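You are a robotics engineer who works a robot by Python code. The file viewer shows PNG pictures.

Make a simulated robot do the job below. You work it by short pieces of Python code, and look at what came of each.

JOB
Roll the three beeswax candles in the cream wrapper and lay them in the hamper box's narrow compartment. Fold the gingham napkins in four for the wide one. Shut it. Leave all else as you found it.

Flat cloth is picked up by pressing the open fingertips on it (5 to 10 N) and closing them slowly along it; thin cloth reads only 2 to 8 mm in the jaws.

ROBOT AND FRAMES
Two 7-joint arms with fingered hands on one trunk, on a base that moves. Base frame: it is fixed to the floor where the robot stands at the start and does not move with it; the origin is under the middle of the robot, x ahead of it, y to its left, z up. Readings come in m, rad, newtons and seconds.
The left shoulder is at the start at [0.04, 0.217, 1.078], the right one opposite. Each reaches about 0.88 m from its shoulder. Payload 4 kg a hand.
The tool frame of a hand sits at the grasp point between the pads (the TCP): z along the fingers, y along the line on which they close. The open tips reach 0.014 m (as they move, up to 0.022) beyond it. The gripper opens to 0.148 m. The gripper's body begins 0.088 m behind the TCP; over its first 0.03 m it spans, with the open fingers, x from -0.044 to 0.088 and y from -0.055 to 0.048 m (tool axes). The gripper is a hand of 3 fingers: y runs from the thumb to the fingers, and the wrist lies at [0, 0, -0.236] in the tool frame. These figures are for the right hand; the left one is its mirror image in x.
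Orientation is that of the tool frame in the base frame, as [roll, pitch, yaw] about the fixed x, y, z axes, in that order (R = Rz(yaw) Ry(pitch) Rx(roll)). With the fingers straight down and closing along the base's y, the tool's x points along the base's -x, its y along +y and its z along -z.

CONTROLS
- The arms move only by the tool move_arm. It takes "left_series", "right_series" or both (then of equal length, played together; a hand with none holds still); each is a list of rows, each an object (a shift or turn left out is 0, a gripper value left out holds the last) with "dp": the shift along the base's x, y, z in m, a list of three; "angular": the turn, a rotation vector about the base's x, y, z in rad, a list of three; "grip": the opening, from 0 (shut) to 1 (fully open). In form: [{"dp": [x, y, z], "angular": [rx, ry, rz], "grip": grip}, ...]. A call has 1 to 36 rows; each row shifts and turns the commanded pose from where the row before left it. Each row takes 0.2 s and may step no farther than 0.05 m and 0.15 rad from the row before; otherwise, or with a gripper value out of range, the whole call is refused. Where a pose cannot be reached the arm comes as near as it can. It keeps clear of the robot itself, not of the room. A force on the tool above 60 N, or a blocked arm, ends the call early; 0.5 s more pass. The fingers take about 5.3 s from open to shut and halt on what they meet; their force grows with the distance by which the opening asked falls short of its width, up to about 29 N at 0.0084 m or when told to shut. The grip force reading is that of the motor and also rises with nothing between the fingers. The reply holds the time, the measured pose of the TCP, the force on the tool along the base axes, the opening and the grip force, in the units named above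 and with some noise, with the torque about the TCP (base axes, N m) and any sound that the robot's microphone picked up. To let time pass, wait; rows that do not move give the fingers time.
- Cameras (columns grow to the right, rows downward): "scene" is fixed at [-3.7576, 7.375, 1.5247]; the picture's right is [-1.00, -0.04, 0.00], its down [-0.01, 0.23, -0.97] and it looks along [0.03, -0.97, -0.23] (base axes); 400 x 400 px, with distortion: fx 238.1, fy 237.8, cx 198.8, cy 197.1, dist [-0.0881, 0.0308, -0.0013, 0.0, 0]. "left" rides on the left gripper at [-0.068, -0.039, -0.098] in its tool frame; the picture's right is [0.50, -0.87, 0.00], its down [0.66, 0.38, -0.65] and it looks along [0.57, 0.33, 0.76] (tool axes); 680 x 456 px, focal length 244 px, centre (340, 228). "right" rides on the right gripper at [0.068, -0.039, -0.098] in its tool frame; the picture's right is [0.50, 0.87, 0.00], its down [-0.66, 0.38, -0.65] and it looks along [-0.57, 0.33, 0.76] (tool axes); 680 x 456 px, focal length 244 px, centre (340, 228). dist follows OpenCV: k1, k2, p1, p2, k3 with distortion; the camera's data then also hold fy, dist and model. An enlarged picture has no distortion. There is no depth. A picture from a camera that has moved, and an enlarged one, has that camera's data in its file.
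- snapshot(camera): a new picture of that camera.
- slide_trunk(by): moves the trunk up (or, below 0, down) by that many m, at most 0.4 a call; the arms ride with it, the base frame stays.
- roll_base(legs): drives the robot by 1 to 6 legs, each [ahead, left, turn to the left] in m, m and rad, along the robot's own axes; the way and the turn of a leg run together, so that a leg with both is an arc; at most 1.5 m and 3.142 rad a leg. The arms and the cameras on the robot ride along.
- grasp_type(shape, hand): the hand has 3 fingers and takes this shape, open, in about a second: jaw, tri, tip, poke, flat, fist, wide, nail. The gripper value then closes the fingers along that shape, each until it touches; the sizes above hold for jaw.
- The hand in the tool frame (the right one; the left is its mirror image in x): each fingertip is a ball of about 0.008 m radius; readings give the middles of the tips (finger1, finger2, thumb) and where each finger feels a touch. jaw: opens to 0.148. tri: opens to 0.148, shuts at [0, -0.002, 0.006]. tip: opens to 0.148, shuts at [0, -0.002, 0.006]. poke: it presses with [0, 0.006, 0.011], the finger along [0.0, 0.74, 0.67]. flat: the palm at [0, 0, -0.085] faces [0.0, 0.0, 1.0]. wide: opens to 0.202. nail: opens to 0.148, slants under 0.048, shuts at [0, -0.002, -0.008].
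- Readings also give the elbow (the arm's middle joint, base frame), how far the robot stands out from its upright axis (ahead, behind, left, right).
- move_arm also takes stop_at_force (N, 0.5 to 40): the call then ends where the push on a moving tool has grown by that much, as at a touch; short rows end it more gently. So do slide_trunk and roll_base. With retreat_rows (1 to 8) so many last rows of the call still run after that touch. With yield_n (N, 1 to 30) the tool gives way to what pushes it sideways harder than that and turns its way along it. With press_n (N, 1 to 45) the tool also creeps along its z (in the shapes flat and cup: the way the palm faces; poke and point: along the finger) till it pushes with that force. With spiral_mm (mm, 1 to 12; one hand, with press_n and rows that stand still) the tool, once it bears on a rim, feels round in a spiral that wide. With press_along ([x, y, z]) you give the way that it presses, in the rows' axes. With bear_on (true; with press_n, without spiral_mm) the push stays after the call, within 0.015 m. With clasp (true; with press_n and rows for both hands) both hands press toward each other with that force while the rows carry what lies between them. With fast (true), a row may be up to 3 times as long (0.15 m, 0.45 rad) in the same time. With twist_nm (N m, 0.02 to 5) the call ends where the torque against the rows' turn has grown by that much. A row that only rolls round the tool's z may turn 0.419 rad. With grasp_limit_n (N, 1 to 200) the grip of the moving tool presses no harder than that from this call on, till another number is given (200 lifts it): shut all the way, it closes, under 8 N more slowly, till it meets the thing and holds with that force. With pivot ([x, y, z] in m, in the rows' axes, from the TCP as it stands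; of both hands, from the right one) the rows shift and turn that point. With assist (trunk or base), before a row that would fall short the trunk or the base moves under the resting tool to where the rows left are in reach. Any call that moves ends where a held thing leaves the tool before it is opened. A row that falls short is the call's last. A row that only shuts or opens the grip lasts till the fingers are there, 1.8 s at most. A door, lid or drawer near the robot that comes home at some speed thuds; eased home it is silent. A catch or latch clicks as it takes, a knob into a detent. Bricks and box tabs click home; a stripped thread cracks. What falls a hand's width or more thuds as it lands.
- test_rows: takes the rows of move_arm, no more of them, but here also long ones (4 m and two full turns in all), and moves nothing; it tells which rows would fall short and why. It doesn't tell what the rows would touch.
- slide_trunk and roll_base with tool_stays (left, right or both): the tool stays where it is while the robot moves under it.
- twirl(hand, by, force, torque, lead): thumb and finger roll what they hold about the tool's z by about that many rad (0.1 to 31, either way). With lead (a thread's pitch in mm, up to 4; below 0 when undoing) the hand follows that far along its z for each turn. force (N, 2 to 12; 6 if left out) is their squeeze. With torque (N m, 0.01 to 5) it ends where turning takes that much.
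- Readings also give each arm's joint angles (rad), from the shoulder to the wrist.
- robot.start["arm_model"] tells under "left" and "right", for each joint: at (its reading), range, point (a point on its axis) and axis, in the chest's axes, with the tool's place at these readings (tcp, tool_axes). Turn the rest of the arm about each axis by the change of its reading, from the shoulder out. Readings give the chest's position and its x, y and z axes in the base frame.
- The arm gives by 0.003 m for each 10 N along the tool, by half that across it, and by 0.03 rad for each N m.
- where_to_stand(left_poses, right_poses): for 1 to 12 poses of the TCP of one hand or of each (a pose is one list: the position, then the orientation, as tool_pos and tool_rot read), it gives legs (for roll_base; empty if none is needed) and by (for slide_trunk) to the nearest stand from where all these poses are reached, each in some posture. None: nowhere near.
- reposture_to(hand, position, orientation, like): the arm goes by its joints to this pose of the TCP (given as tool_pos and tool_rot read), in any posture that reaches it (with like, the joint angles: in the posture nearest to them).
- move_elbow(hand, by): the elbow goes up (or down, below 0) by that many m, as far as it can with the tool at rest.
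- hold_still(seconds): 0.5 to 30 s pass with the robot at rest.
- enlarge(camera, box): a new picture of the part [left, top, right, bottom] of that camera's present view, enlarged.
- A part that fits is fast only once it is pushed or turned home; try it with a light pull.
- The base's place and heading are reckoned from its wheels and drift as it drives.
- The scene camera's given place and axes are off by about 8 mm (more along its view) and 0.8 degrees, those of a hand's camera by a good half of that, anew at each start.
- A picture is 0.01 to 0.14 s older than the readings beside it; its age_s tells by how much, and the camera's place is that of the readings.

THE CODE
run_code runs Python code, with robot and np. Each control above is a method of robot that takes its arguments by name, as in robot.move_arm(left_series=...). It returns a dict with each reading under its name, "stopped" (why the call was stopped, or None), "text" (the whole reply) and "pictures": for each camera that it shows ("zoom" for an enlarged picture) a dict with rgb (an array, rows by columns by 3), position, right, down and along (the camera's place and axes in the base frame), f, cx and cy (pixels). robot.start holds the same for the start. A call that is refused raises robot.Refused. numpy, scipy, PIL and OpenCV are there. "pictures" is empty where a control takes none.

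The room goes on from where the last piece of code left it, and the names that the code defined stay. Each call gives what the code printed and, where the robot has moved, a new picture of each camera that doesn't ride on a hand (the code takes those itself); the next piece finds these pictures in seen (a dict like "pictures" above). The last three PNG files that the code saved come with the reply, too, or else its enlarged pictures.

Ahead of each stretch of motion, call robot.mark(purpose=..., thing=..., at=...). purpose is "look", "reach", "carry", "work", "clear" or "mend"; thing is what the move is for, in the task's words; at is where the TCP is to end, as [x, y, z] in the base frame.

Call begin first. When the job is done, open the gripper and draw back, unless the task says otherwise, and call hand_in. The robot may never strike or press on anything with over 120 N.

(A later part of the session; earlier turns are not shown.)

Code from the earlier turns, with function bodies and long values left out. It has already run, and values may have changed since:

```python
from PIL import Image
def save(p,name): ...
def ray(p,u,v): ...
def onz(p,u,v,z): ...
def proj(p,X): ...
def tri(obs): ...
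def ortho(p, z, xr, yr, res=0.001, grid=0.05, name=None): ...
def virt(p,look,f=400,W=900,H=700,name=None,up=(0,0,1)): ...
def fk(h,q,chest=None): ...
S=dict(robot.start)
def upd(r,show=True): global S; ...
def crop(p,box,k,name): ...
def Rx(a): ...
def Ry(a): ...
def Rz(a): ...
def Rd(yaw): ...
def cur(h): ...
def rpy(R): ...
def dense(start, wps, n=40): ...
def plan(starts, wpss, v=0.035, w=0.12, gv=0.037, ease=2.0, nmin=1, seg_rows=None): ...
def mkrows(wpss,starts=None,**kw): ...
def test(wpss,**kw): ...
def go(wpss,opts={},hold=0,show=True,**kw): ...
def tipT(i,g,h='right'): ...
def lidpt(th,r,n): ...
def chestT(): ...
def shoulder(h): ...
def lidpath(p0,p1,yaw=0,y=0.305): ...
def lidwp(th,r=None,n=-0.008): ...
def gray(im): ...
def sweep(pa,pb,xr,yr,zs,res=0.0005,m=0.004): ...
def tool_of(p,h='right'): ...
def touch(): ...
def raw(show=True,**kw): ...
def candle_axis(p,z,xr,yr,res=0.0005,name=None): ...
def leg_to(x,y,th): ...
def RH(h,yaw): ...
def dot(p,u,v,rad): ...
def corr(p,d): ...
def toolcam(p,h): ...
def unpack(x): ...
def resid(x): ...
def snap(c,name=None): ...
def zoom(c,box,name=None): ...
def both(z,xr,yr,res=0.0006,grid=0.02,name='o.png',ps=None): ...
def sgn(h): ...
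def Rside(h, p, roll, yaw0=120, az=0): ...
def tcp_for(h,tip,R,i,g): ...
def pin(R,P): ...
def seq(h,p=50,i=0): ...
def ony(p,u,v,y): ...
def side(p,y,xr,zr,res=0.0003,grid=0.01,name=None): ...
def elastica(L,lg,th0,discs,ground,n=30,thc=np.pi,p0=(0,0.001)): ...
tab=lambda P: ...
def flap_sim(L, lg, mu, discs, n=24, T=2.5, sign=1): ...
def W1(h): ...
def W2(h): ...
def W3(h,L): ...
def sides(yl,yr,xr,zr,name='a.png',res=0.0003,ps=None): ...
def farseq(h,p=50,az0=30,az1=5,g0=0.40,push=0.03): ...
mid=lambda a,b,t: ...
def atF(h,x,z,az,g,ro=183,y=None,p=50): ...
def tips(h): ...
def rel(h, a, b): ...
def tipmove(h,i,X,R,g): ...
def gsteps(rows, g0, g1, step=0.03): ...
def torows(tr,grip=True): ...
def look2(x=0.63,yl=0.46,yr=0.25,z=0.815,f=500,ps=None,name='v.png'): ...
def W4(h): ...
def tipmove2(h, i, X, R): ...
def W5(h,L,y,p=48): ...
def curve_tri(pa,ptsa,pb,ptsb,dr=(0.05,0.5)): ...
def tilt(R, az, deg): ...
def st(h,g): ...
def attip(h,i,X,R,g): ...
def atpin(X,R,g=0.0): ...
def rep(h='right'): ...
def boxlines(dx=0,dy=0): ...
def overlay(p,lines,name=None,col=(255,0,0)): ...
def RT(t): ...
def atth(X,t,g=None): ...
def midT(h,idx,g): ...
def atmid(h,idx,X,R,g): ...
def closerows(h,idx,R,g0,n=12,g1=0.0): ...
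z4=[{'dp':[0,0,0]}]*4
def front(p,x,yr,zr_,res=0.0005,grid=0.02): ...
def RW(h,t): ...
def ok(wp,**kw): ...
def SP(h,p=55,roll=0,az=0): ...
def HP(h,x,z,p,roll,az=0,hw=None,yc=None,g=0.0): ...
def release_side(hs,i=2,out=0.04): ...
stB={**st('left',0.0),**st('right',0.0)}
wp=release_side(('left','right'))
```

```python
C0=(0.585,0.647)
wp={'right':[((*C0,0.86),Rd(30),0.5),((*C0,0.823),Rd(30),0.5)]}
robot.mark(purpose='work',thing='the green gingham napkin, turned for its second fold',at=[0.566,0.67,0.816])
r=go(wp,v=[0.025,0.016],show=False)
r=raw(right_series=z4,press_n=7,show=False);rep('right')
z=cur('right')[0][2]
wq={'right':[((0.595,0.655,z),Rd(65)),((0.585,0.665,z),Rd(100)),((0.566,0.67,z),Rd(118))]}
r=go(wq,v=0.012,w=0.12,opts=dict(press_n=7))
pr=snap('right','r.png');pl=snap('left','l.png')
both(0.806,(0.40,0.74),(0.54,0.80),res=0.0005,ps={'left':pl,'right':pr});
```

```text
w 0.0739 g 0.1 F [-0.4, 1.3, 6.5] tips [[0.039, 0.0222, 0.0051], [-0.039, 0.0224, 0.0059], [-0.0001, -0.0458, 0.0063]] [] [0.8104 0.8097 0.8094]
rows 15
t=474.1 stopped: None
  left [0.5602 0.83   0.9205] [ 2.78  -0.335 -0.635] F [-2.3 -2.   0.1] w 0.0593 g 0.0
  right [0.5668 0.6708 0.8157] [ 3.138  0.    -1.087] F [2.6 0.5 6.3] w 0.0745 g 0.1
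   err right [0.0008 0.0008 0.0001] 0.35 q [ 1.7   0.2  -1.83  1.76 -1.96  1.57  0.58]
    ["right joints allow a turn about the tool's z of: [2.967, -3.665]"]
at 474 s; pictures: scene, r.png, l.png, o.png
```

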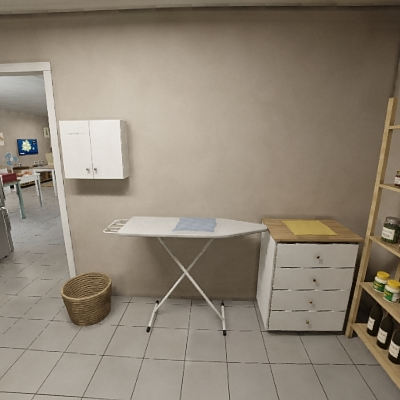

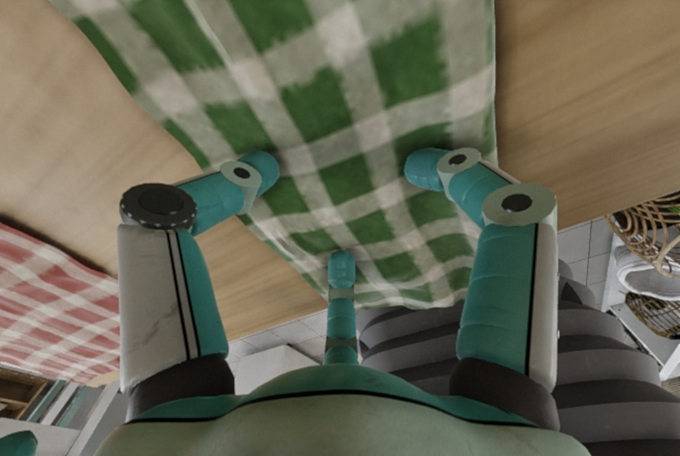

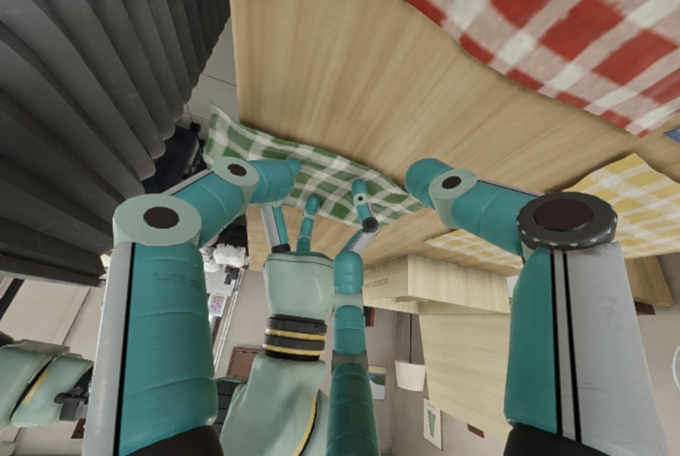

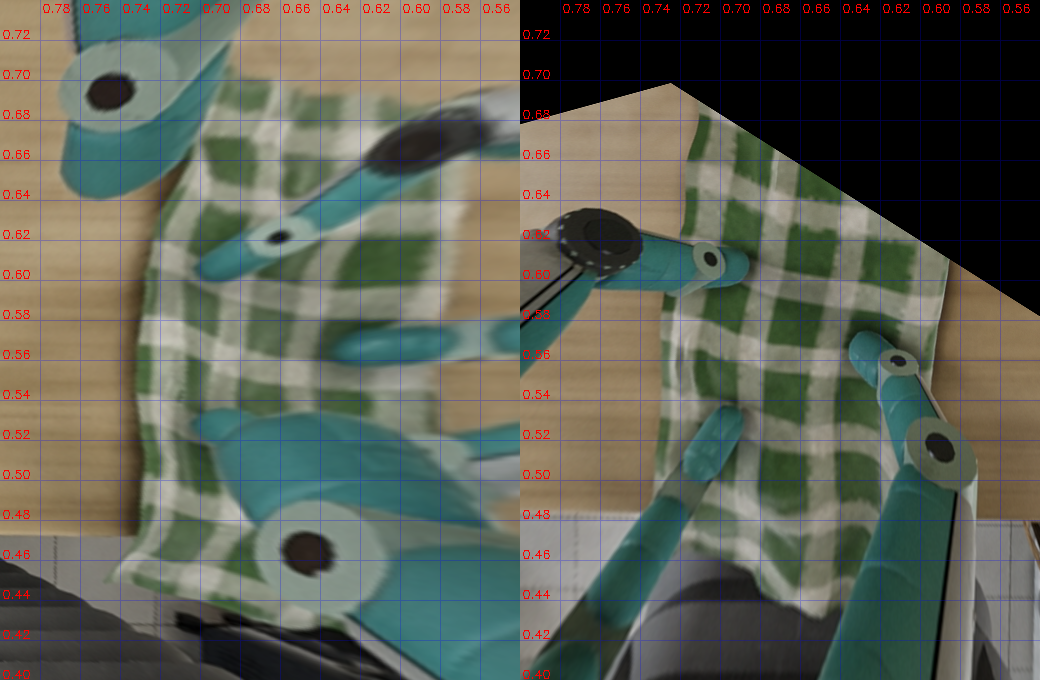

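```python
prA=pr;plA=pl
GA=0.45;RSL=SP('left',54,0,-8);RSR=SP('right',54,0,-8)
wp={'right':[((0.562,0.665,0.85),Rd(118),0.5),((0.51,0.60,0.875),tilt(Rd(119),268,26),0.48),attip('right',0,(0.449,0.565,0.812),RSR,GA)],
    'left':[((0.545,0.83,0.915),tilt(RH('left',58),95,31),0.4),((0.50,0.805,0.89),tilt(RH('left',90),97,42),0.42),attip('left',0,(0.451,0.775,0.812),RSL,GA)]}
if ok(wp):
    robot.mark(purpose='reach',thing="the green gingham napkin's near end",at=list(wp['right'][-1][0]))
    r=go(wp,v=0.025)
    pr=snap('right','r.png');pl=snap('left','l.png')
    va=virt(pr,(0.455,0.62,0.80),f=450,W=800,H=600);vb=virt(pl,(0.455,0.72,0.80),f=450,W=800,H=600)
    Image.fromarray(np.hstack([vb['rgb'],va['rgb']])).save('v.png')
```

```text
rows 14 every row is in reach
left fingertips at the last pose, as now bent (base frame): [[0.451, 0.773, 0.814], [0.424, 0.736, 0.86], [0.488, 0.744, 0.861]]
right fingertips at the last pose, as now bent (base frame): [[0.448, 0.562, 0.805], [0.414, 0.607, 0.86], [0.491, 0.596, 0.861]]
rows 14
t=478.4 stopped: None
  left [0.4538 0.7552 0.8492] [-2.536 -0.78  -2.211] F [-4.6 -2.3  0.4] w 0.0667 g 0.2
  right [0.4502 0.5833 0.8458] [-2.534  0.778 -0.934] F [-0.1 -0.8 -1.2] w 0.0663 g 0.0
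   err right [-0.0015 -0.0009 -0.0031] 0.29 q [ 1.14  1.13 -1.48  2.46 -1.96  0.67  0.7 ]
   err left [ 0.0001 -0.0006  0.0003] 0.26 q [ 1.11  1.15 -1.44  2.44 -1.88  0.69  0.61]
    ["left joints allow a turn about the tool's z of: [4.887, -2.443]", "right joints allow a turn about the tool's z of: [2.443, -4.887]"]
at 478 s; pictures: scene, r.png, l.png, v.png
```

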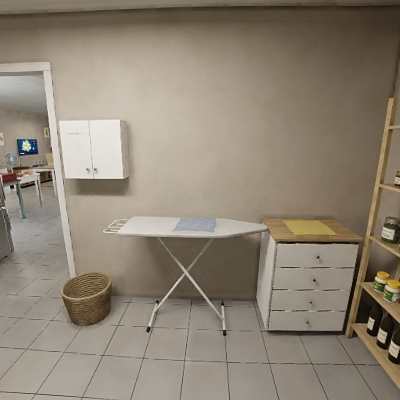

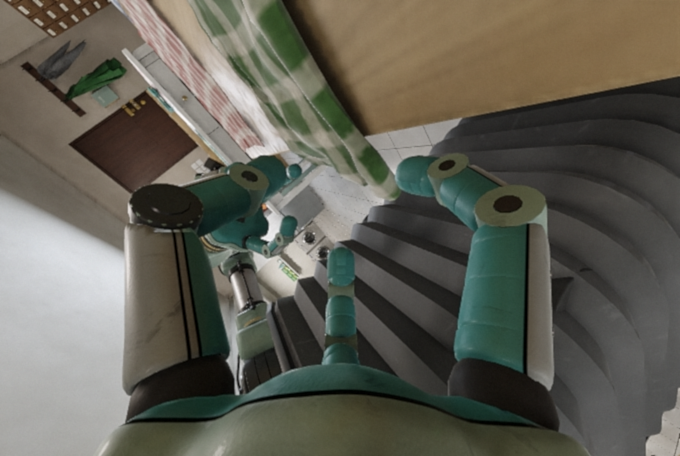

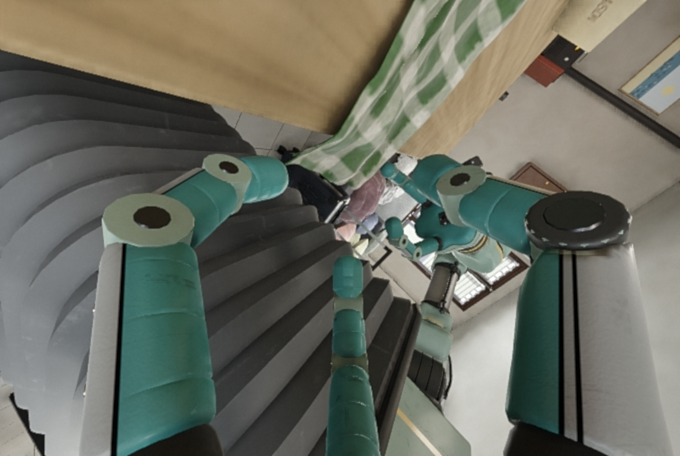

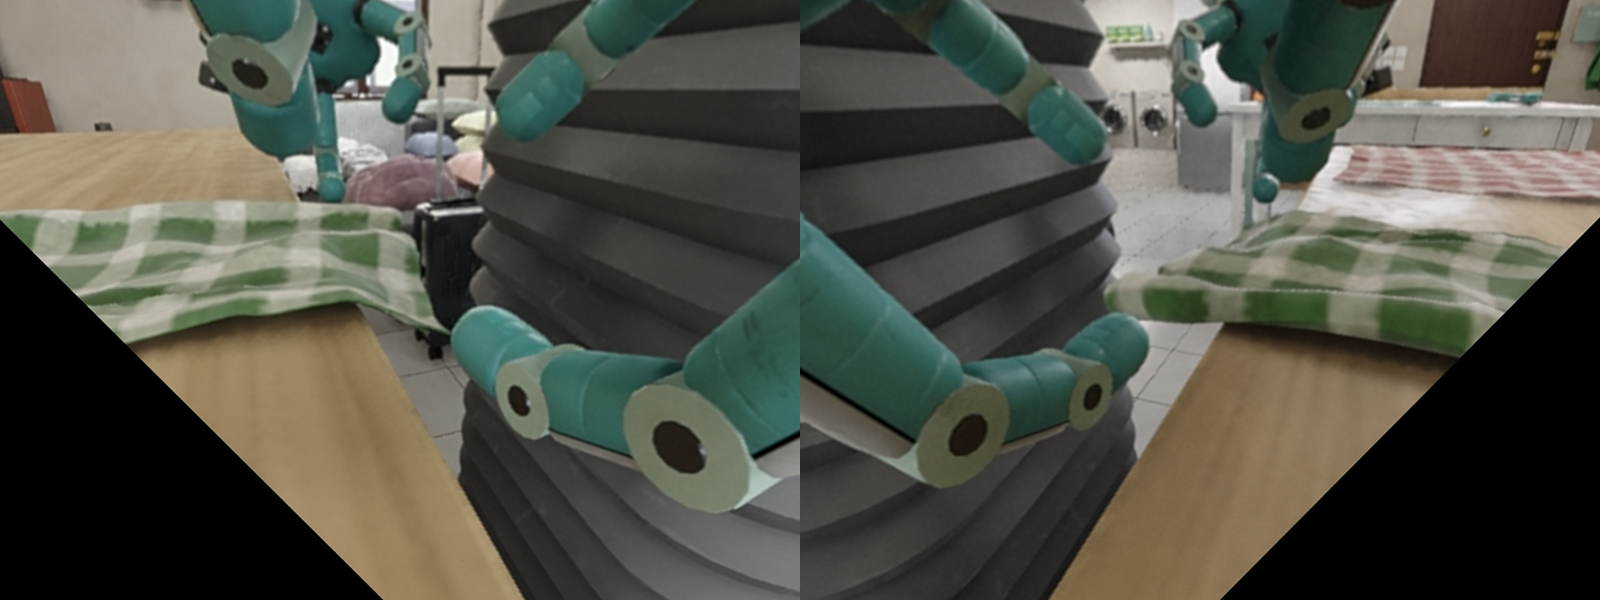

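```python
print('L',tri([(plA,212,105),(pl,286,164)]))
print('fold edge on table',[np.round(onz(pr,u,v,0.808),4) for u,v in ((365,140),(330,85),(283,0))], 'open edge',[np.round(onz(pl,u,v,0.806),4) for u,v in ((345,120),(380,70),(413,0))])
Image.fromarray(np.hstack([side(pl,0.733,(0.41,0.52),(0.77,0.85),res=0.0002),side(pr,0.602,(0.41,0.52),(0.77,0.85),res=0.0002)])).save('a.png')
```

```text
L (array([0.4383, 0.7207, 0.7852]), [array([-2.2, -2.1]), array([ 3. , -1.8])])
fold edge on table [array([0.4699, 0.5918, 0.808 ]), array([0.5019, 0.5932, 0.808 ]), array([0.5378, 0.5896, 0.808 ])] open edge [array([0.4831, 0.7267, 0.806 ]), array([0.5119, 0.7239, 0.806 ]), array([0.5384, 0.7336, 0.806 ])]
at 478 s; pictures: a.png
```

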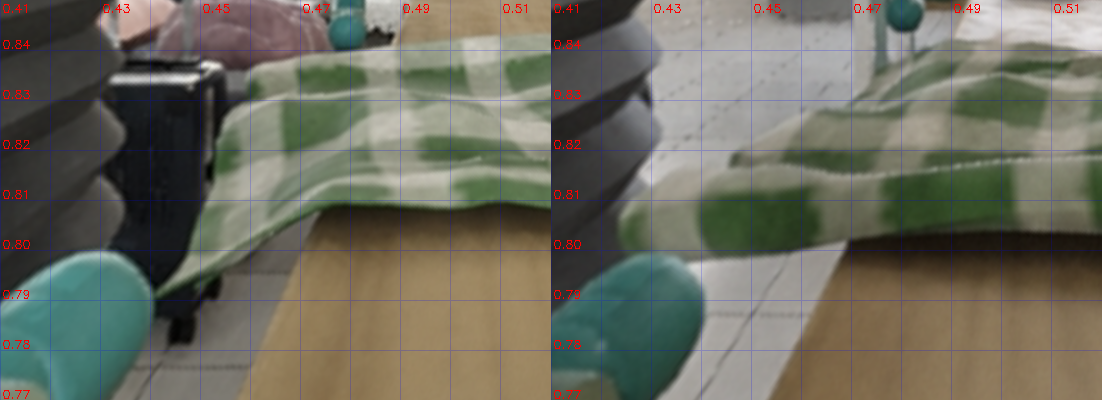

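```python
GA=0.38;RSL=SP('left',54,0,-3);RSR=SP('right',54,0,-3)
wp={'left':[attip('left',0,(0.455,0.748,0.784),RSL,GA),attip('left',0,(0.456,0.707,0.782),RSL,GA),attip('left',0,(0.453,0.706,0.803),RSL,0.33)],
    'right':[attip('right',0,(0.445,0.573,0.786),RSR,GA),attip('right',0,(0.442,0.612,0.784),RSR,GA),attip('right',0,(0.441,0.613,0.803),RSR,0.33)]}
if ok(wp,v=0.012):
    r=go(wp,v=[0.015,0.012,0.009],gv=0.04)
    print(tips('left'),tips('right'))
    pr=snap('right','r.png');pl=snap('left','l.png')
    va=virt(pr,(0.45,0.62,0.81),f=450,W=800,H=600);vb=virt(pl,(0.45,0.70,0.81),f=450,W=800,H=600)
    Image.fromarray(np.hstack([vb['rgb'],va['rgb']])).save('v.png')
```

```text
rows 11 every row is in reach
left fingertips at the last pose, as now bent (base frame): [[0.452, 0.711, 0.796], [0.418, 0.673, 0.845], [0.49, 0.677, 0.845]]
right fingertips at the last pose, as now bent (base frame): [[0.441, 0.608, 0.797], [0.407, 0.646, 0.846], [0.478, 0.642, 0.846]]
rows 11
t=481.2 stopped: None
  left [0.454  0.6925 0.832 ] [-2.538 -0.773 -2.297] F [-4.6 -3.  -0.3] w 0.0443 g 0.0
  right [0.4426 0.6275 0.8324] [-2.545  0.775 -0.848] F [-0.8 -0.9 -1.3] w 0.0469 g 0.1
   err left [ 0.0003  0.0007 -0.0008] 0.21 q [ 1.1   0.93 -1.46  2.4  -2.06  0.76  0.74]
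   err right [ 0.0009  0.0003 -0.0004] 0.31 q [ 1.13  0.96 -1.51  2.43 -2.06  0.73  0.75]
    ["left joints allow a turn about the tool's z of: [4.887, -3.316]", "right joints allow a turn about the tool's z of: [3.316, -4.887]"]
[[0.4534 0.7037 0.8071]
 [0.4324 0.6794 0.8388]
 [0.4799 0.6812 0.8412]] [[0.4416 0.6138 0.8036]
 [0.4162 0.6427 0.8415]
 [0.4713 0.6408 0.8421]]
at 481 s; pictures: scene, r.png, l.png, v.png
```

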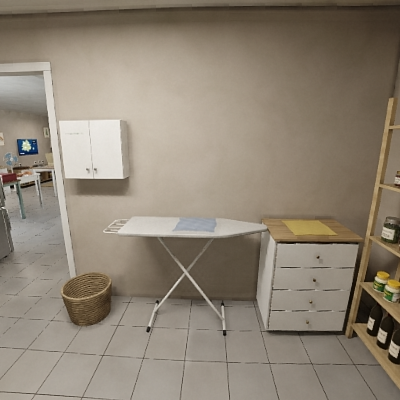

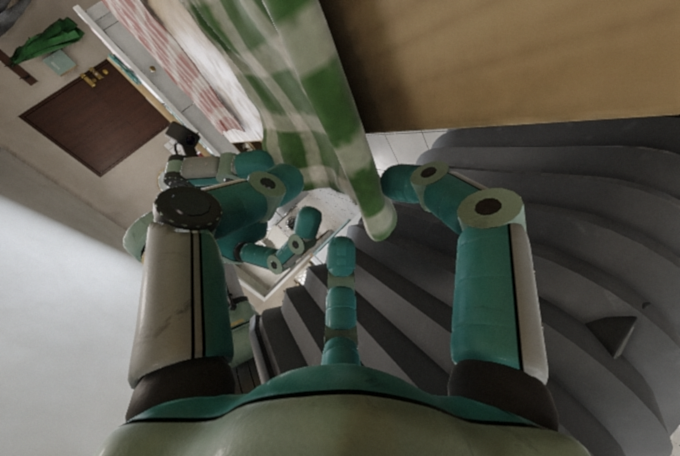

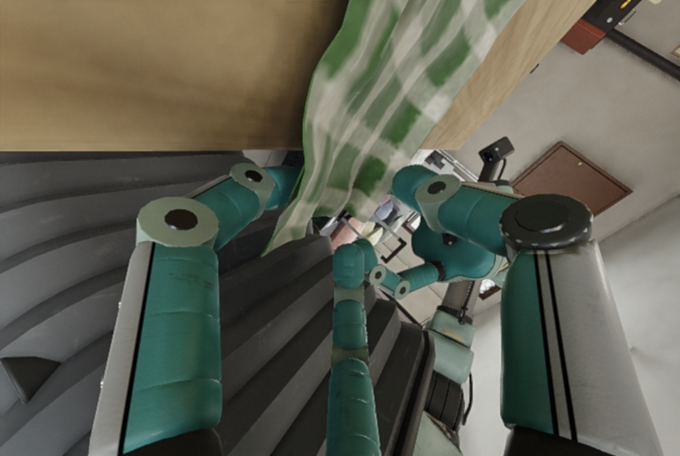

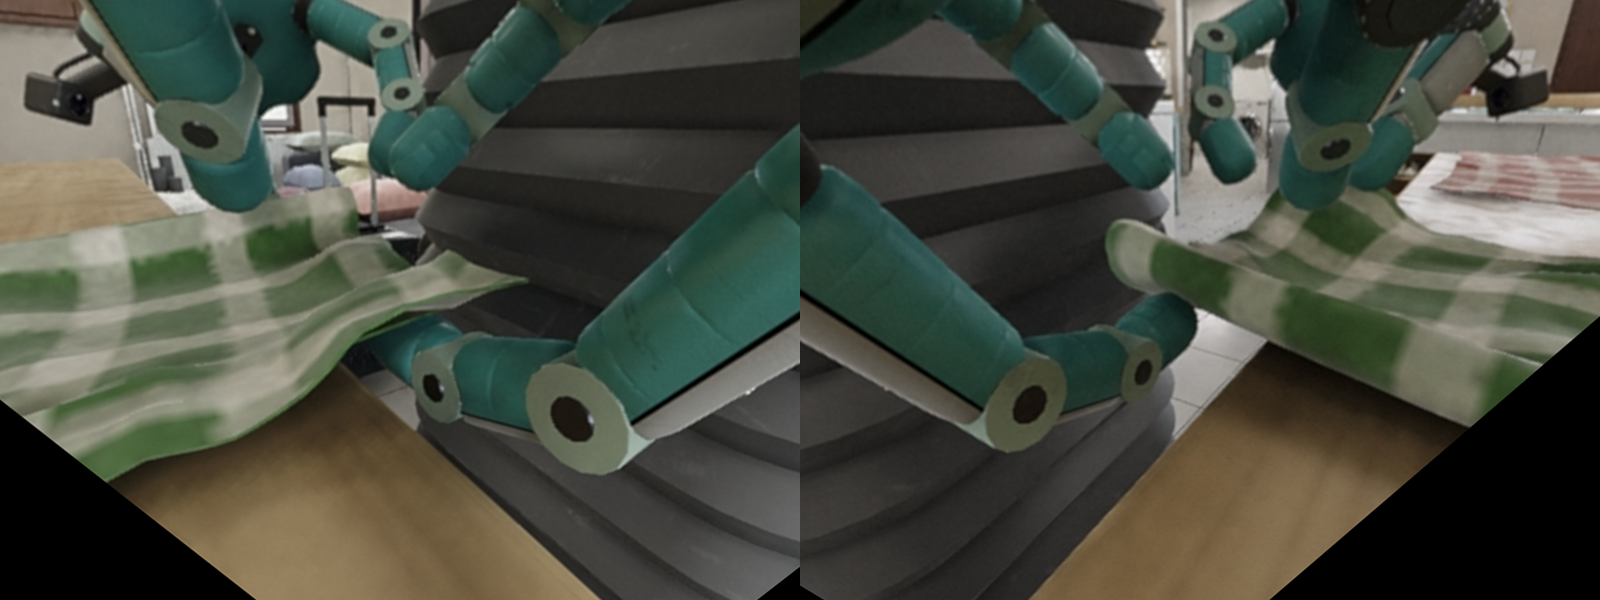

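```python
wp={'left':[attip('left',0,(0.453,0.705,0.809),RSL,0.0)],'right':[attip('right',0,(0.441,0.617,0.809),RSR,0.0)]}
r=go(wp,gv=0.04,ease=0.5,hold=2,opts=dict(grasp_limit_n=16))
pr=snap('right','r.png');pl=snap('left','l.png')
```

```text
rows 11
t=484.3 stopped: None
  left [0.4528 0.7047 0.8194] [-2.538 -0.773 -2.297] F [-4.3 -4.   0.8] w 0.0 g 15.8
  right [0.4406 0.6169 0.8195] [-2.534  0.772 -0.843] F [ 0.3 -0.3 -1.1] w 0.0067 g 16.5
   err left [-0.0002 -0.0005  0.0004] 0.21 q [ 1.1   0.96 -1.5   2.38 -2.02  0.7   0.68]
   err right [-0.0004  0.0001  0.0005] 0.32 q [ 1.11  1.   -1.55  2.42 -2.05  0.68  0.7 ]
    ["left joints allow a turn about the tool's z of: [4.887, -3.491]", "right joints allow a turn about the tool's z of: [3.491, -4.887]"]
at 484 s; pictures: scene, r.png, l.png
```

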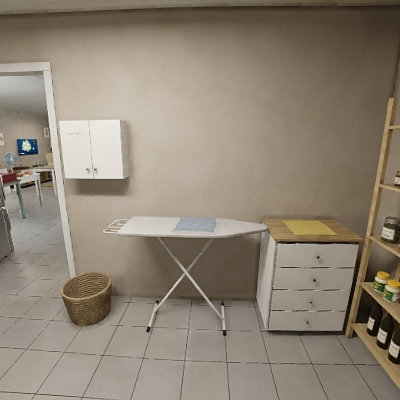

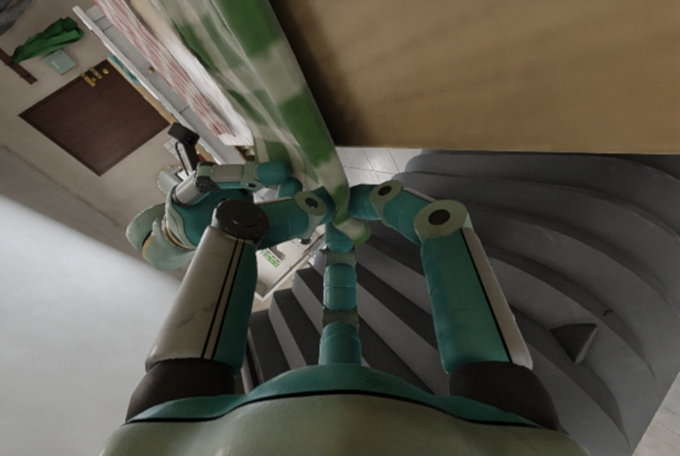

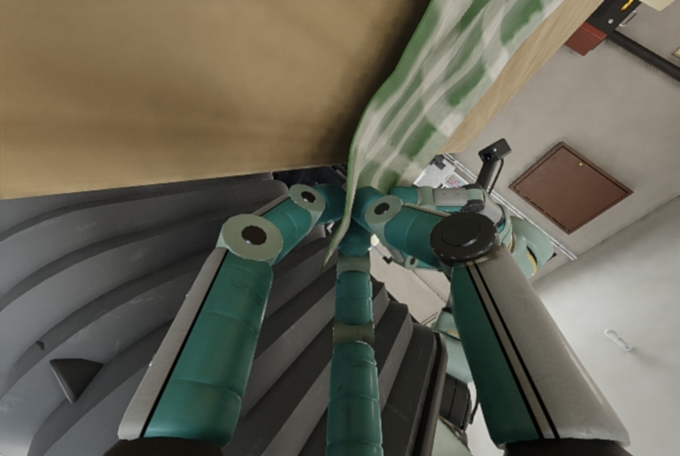

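```python
stB={**st('left',0.0),**st('right',0.0)}
def HP2(h,X,p,roll,az=0): return atpin(X,SP(h,p,roll,az),0.0)
wp={'left':[HP2('left',(0.468,0.699,0.865),50,20,0),HP2('left',(0.54,0.693,0.925),46,60),HP2('left',(0.625,0.686,0.905),45,98),HP2('left',(0.668,0.682,0.862),45,115)],
    'right':[HP2('right',(0.458,0.619,0.865),50,20,0),HP2('right',(0.531,0.612,0.925),46,60),HP2('right',(0.616,0.604,0.905),45,98),HP2('right',(0.659,0.600,0.862),45,115)]}
if ok(wp,starts=stB,v=0.02):
    robot.mark(purpose='work',thing='the green gingham napkin, second fold',at=[0.675,0.594,0.84])
    r=go(wp,v=0.02,starts=stB,ease=2)
    pr=snap('right','r.png');pl=snap('left','l.png')
    both(0.808,(0.52,0.76),(0.52,0.78),res=0.0005,ps={'left':pl,'right':pr});
```

```text
rows 20 every row is in reach
left fingertips at the last pose, as now bent (base frame): [[0.66, 0.678, 0.863], [0.675, 0.68, 0.862], [0.669, 0.687, 0.856]]
right fingertips at the last pose, as now bent (base frame): [[0.65, 0.601, 0.866], [0.664, 0.601, 0.866], [0.659, 0.593, 0.858]]
rows 20
t=488.9 stopped: None
  left [0.6688 0.6858 0.8658] [ 2.356 -0.059 -0.058] F [-4.7 -2.8  0.6] w 0.0 g 15.5
  right [0.6582 0.5954 0.8658] [ 2.361  0.061 -3.086] F [-1.  -0.2  0. ] w 0.0063 g 16.2
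   err left [ 0.0008 -0.0004 -0.0004] 0.29 q [ 1.34  0.58 -1.35  1.54 -1.59  1.22  1.96]
   err right [-0.0008 -0.0004 -0.0004] 0.4 q [ 1.37  0.7  -1.4   1.6  -1.51  1.21  1.89]
    ["left joints allow a turn about the tool's z of: [4.887, -1.047]", "right joints allow a turn about the tool's z of: [1.222, -4.712]"]
at 489 s; pictures: scene, r.png, l.png, o.png
```

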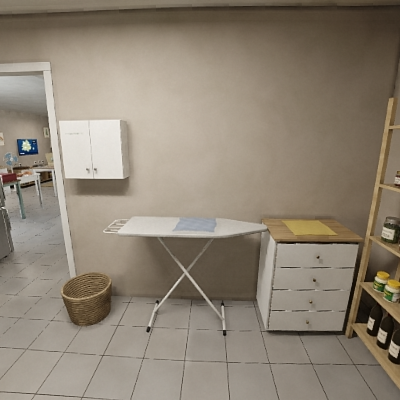

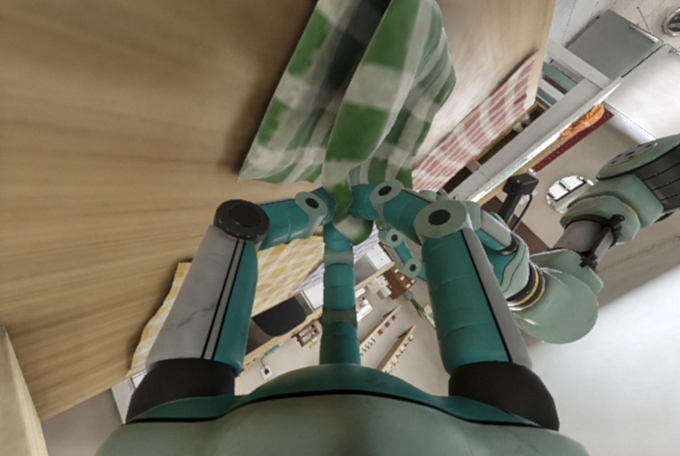

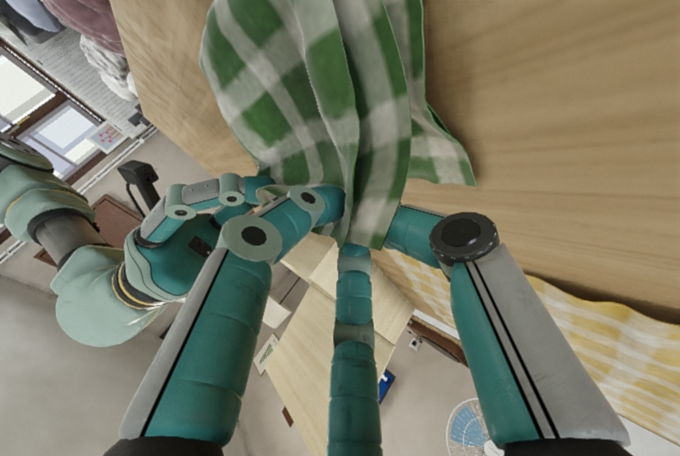

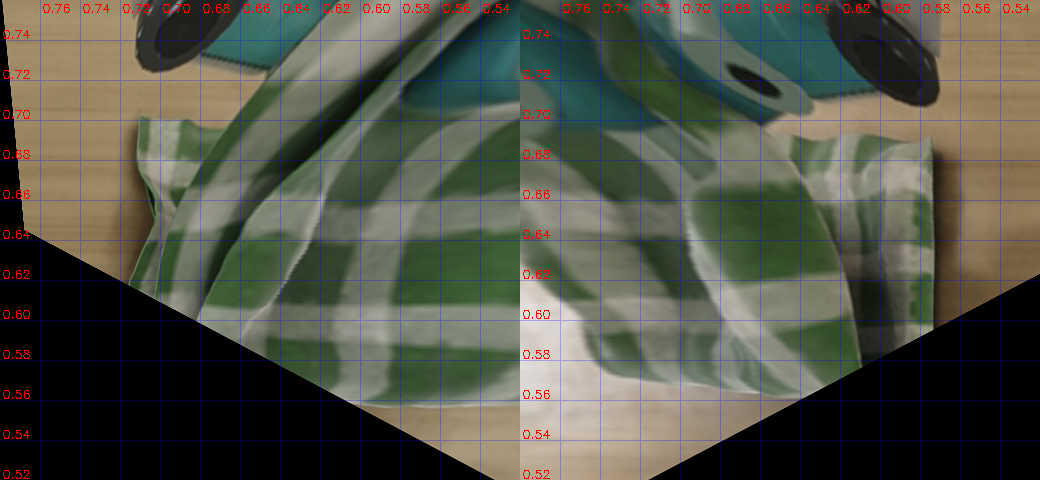

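```python
stB={**st('left',0.0),**st('right',0.0)}
wp={'left':[HP2('left',(0.684,0.688,0.834),45,120)],'right':[HP2('right',(0.674,0.601,0.834),45,120)]}
r=go(wp,v=0.012,starts=stB,ease=1.5,show=False)
pl0=snap('left','l0.png')
stB={**st('left',0.0),**st('right',0.0)}
wp=release_side(('left','right'),out=0.045)
wp['right']+=[((0.655,0.555,0.895),tilt(Rd(25),270,30),0.38),((0.585,0.60,0.915),tilt(Rd(70),265,12),0.42)]
wp['left']+=[((0.665,0.755,0.89),tilt(RH('left',10),90,35),0.36),((0.62,0.80,0.915),tilt(RH('left',30),95,28),0.4)]
if ok(wp,starts=stB,v=[0.012,0.014,0.025,0.03],gv=0.04):
    robot.mark(purpose='clear',thing='the green gingham napkin, folded in four',at=[0.585,0.60,0.915])
    r=go(wp,v=[0.012,0.014,0.025,0.03],gv=0.04,starts=stB)
    pr=snap('right','r.png');pl=snap('left','l.png')
    both(0.812,(0.52,0.74),(0.53,0.77),res=0.0004,ps={'left':pl,'right':pr});
```

```text
rows 22 every row is in reach
left fingertips at the last pose, as now bent (base frame): [[0.611, 0.797, 0.908], [0.626, 0.795, 0.911], [0.623, 0.803, 0.907]]
right fingertips at the last pose, as now bent (base frame): [[0.577, 0.594, 0.91], [0.585, 0.606, 0.913], [0.591, 0.598, 0.911]]
rows 22
t=495.4 stopped: None
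  left [0.6199 0.8014 0.9152] [ 2.73  -0.274 -0.466] F [-2.5 -2.1 -0.1] w 0.0597 g 0.1
  right [0.5851 0.5997 0.9155] [ 3.089  0.206 -1.93 ] F [-0.1  0.5  0.1] w 0.0619 g 0.0
   err left [-0.0001  0.0014  0.0002] 0.09 q [ 1.59  0.82 -1.47  1.82 -1.73  1.48  1.6 ]
   err right [ 0.0001 -0.0003  0.0005] 0.39 q [ 1.79  0.54 -1.67  1.89 -1.82  1.56  1.22]
    ["left joints allow a turn about the tool's z of: [4.538, -1.396]", "right joints allow a turn about the tool's z of: [2.443, -4.189]"]
at 495 s; pictures: scene, r.png, l.png, o.png
```

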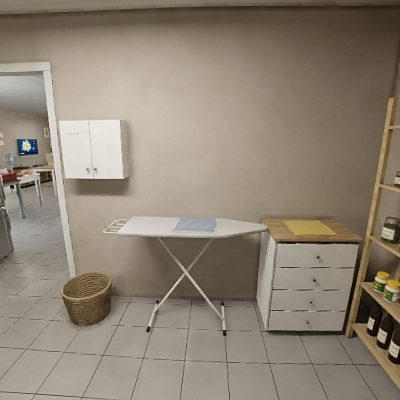

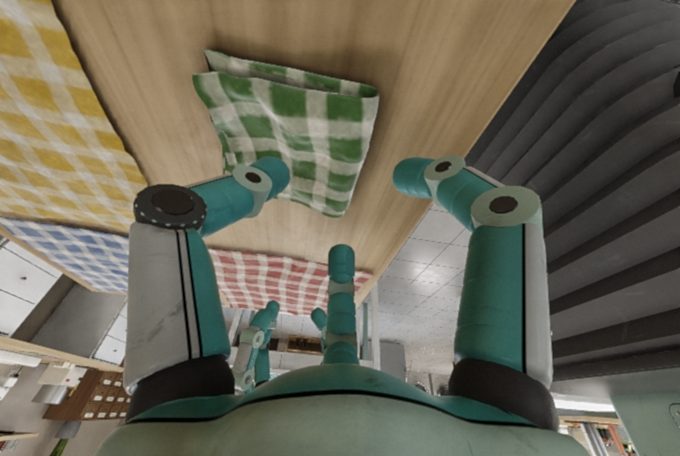

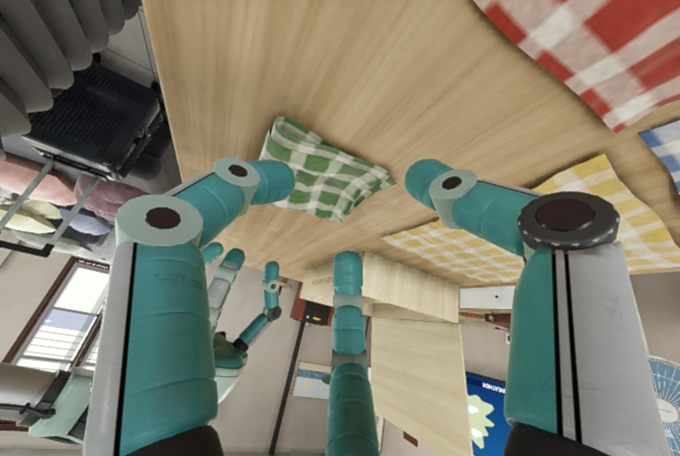

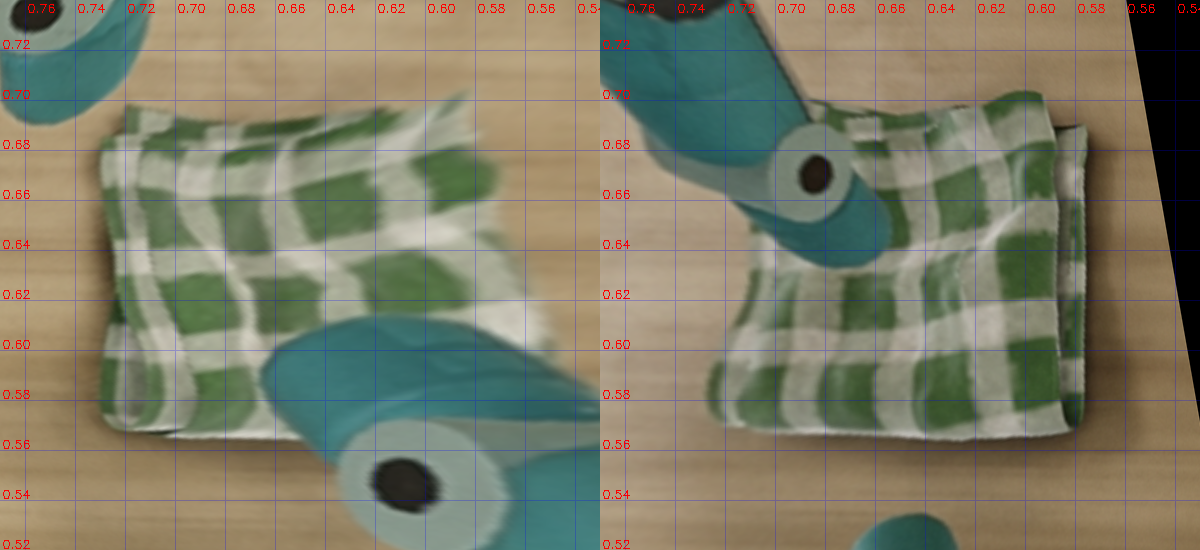

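```python
GP=0.32;RPk=tilt(Rd(90),180,2)
XT=np.array([0.598,0.65,0.8115])
wp={'right':[attip('right',2,XT+[-0.003,-0.005,0.05],RPk,GP),attip('right',2,XT+[0,0,0.004],RPk,GP)]}
print([np.round(wp['right'][1][0]+RPk@tipT(i,GP,'right'),4) for i in range(3)])
robot.mark(purpose='reach',thing='the folded green gingham napkin',at=list(wp['right'][1][0]))
r=go(wp,v=[0.025,0.016],show=False)
r=raw(right_series=z4,press_n=7,show=False);rep('right')
pr0=snap('right','r0.png')
r=raw(right_series=closerows('right',(2,),RPk,GP,9)+z4[:2],press_n=6,grasp_limit_n=18,show=False);rep('right')
pr=snap('right','r.png');zl=zoom('left',[200,90,420,290],'zl.png')
```

```text
[array([0.5505, 0.6226, 0.8138]), array([0.5505, 0.6774, 0.8138]), array([0.598 , 0.65  , 0.8155])]
w 0.0483 g 0.1 F [-0.4, 0.3, 9.6] tips [[0.0269, 0.0154, 0.0047], [-0.0268, 0.0157, 0.0048], [0.0002, -0.0303, 0.0064]] ['right_touch: [[0.0246, 0.0191, 0.0147], [-0.0242, 0.0191, 0.0152], -]'] [0.8099 0.8098 0.8096]
w 0.0139 g 18.2 F [-1.3, 0.7, 6.6] tips [[0.0068, 0.0051, 0.0028], [-0.0043, 0.0062, 0.0012], [0.0, -0.0098, 0.0027]] [] [0.811  0.8125 0.8115]
at 502 s; pictures: scene, r0.png, r.png, zl.png
```

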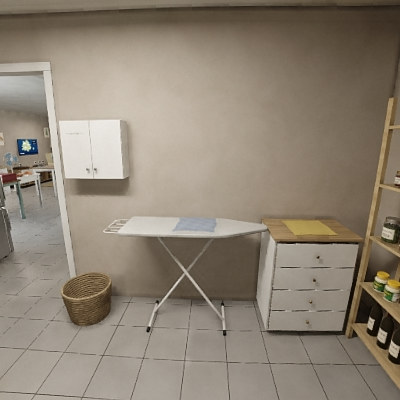

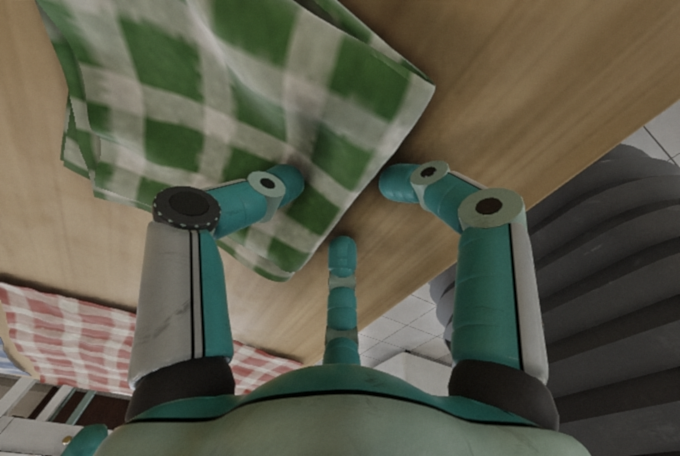

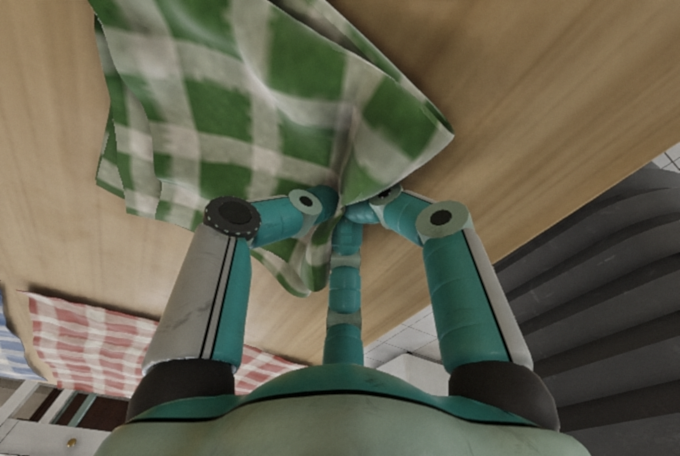

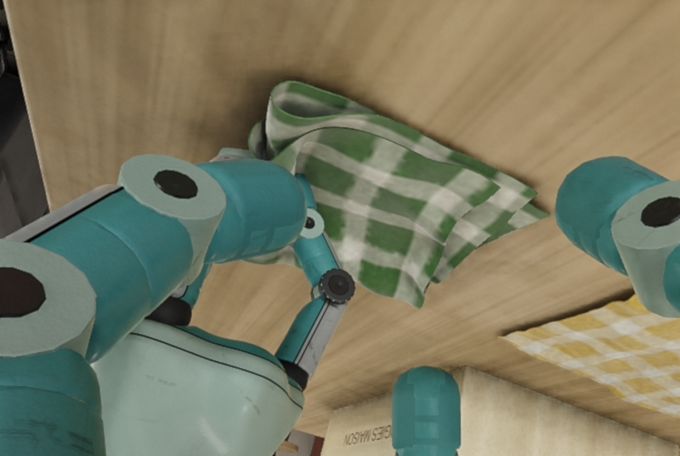

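```python
wp={'right':[((0.60,0.648,0.86),RPk,0.0),((0.635,0.635,0.93),Rd(98),0.0),((0.66,0.60,0.985),Rd(120),0.0)]}
robot.mark(purpose='carry',thing='the folded green gingham napkin to the wide compartment',at=[0.90,0.265,0.835])
r=go(wp,v=0.022,starts=st('right',0.0),ease=3)
pr=snap('right','r.png');pl=snap('left','l.png')
v=virt(pl,cur('right')[0]+[0,0,-0.06],f=700,W=800,H=600,name='v.png')
```

```text
rows 12
t=505.4 stopped: None
  left [0.6199 0.8017 0.9152] [ 2.73  -0.274 -0.464] F [-2.4 -1.7  0.3] w 0.0597 g 0.0
  right [0.6614 0.5993 0.9827] [-3.138  0.005 -1.049] F [ 0.4  1.3 -0.1] w 0.0135 g 17.6
   err right [ 0.0014 -0.0007 -0.0023] 0.37 q [ 2.    0.28 -1.86  1.39 -1.7   1.8  -0.06]
    ["right joints allow a turn about the tool's z of: [3.142, -2.793]"]
at 506 s; pictures: scene, r.png, l.png, v.png
```

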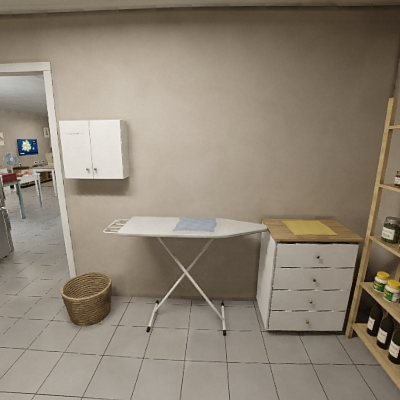

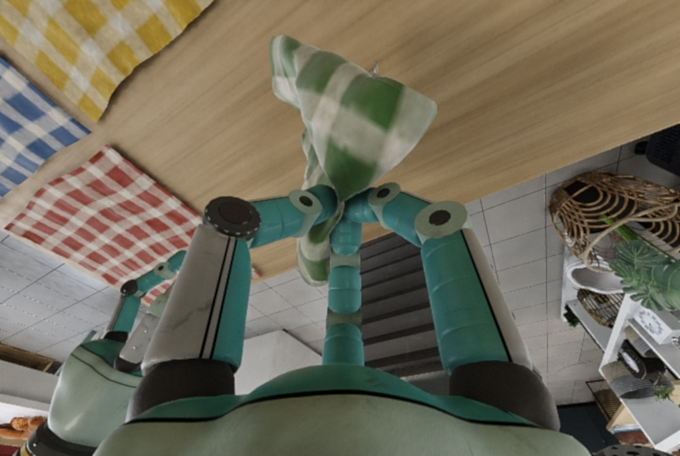

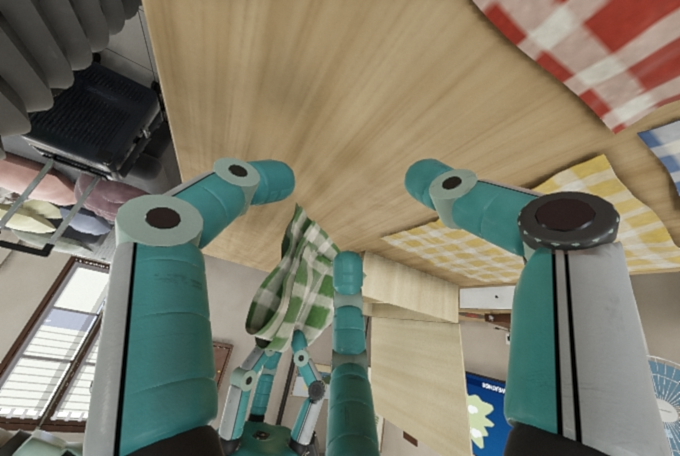

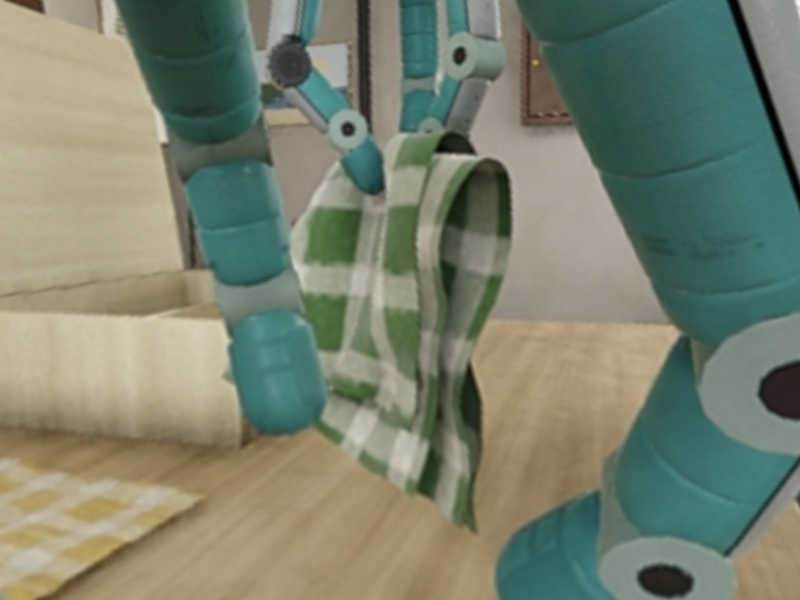

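```python
pl=snap('left','l.png');pr=snap('right','r.png')
print(cur('left'),cur('right'),S['robot x, y, heading'])
```

```text
(array([0.6199, 0.8017, 0.9152]), array([[ 0.8609, -0.507 ,  0.0427],
       [-0.4308, -0.7711, -0.4688],
       [ 0.2706,  0.3851, -0.8823]]), 0.4033783783783784) (array([0.6614, 0.5993, 0.9827]), array([[ 0.4984, -0.8669,  0.0006],
       [-0.8669, -0.4984,  0.0061],
       [-0.005 , -0.0036, -1.    ]]), 0.09121621621621621) [0.1189, 0.6645, -0.001]
at 507 s; pictures: l.png, r.png
```

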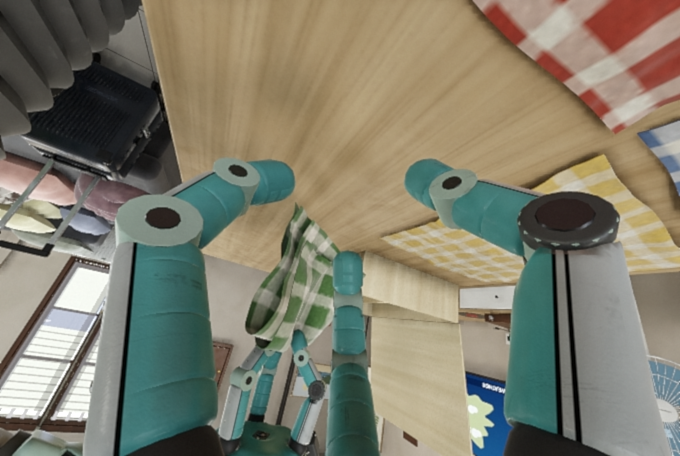

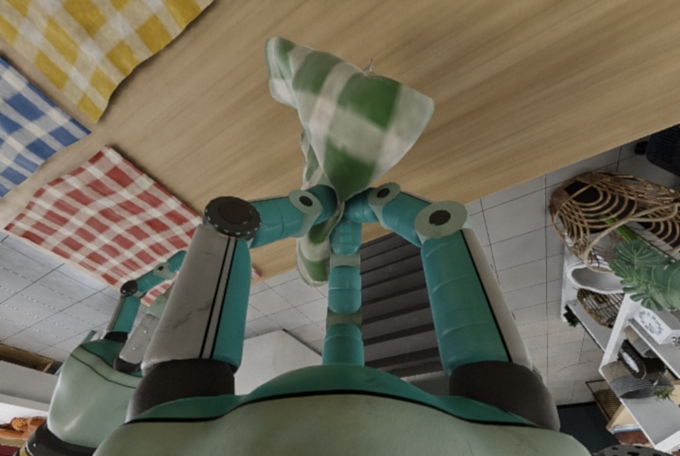

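```python
robot.mark(purpose='carry',thing='folded green gingham napkin',at=[0.90,0.27,0.83])
r=robot.roll_base(legs=[leg_to(0.19,0.52,0.35)]);upd(r);print(S['robot x, y, heading'],shoulder('right'))
c=cur('right')
Rl=tilt(Rd(180),170,4)
wp={'right':[((0.78,0.52,1.035),tilt(Rd(160),170,2)),((0.88,0.30,1.035),Rl),((0.897,0.19,1.02),Rl)]}
t=test(wp,starts=st('right',0.0))
wp2={'right':wp['right']+[((0.897,0.17,0.925),Rl),((0.897,0.265,0.83),tilt(Rl,90,15))]}
t=test(wp2,starts=st('right',0.0))
```

```text
t=508.6 stopped: None
  left [0.612  0.8243 0.915 ] [ 2.73  -0.272 -0.112] F [-1.9 -2.2  0.2] w 0.0597 g 0.2
  right [0.7209 0.6494 0.982 ] [-3.14   0.004 -0.695] F [ 0.3  1.3 -0.1] w 0.0135 g 17.9
[0.1885, 0.5216, 0.354] [0.3044 0.3331 1.086 ]
rows 17 every row is in reach
right fingertips at the last pose, as now bent (base frame): [[0.902, 0.185, 1.018], [0.892, 0.185, 1.018], [0.896, 0.2, 1.016]]
rows 24 every row is in reach
right fingertips at the last pose, as now bent (base frame): [[0.902, 0.26, 0.829], [0.892, 0.26, 0.829], [0.896, 0.274, 0.824]]
at 509 s; pictures: scene
```

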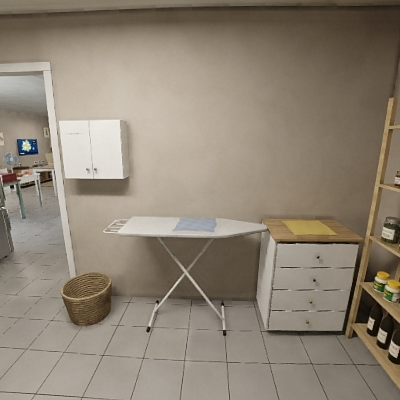

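```python
wp={'right':[((0.78,0.52,1.035),tilt(Rd(160),170,2)),((0.88,0.30,1.035),Rl),((0.897,0.20,1.02),Rl)]}
r=go(wp,starts=st('right',0.0),v=0.035)
pr=snap('right');pl=snap('left')
overlay(pr,boxlines(0,0.003),'r.png');
q=virt(pl,(0.9,0.25,0.93),f=900,W=900,H=600);overlay(q,boxlines(0,0.003),'l.png')
```

```text
rows 17
t=514.8 stopped: None
  left [0.6115 0.8239 0.9154] [ 2.731 -0.274 -0.11 ] F [-1.2 -2.2 -0.2] w 0.0597 g 0.1
  right [0.8961 0.2005 1.0203] [ 3.128 -0.072  0.002] F [0.2 1.6 0.3] w 0.0133 g 18.0
   err right [-0.0009  0.0005  0.0003] 0.22 q [ 2.16  0.86 -2.18  0.83 -1.91  2.03 -2.02]
    ["right joints allow a turn about the tool's z of: [5.236, -0.873]"]
at 515 s; pictures: scene, r.png, l.png
```

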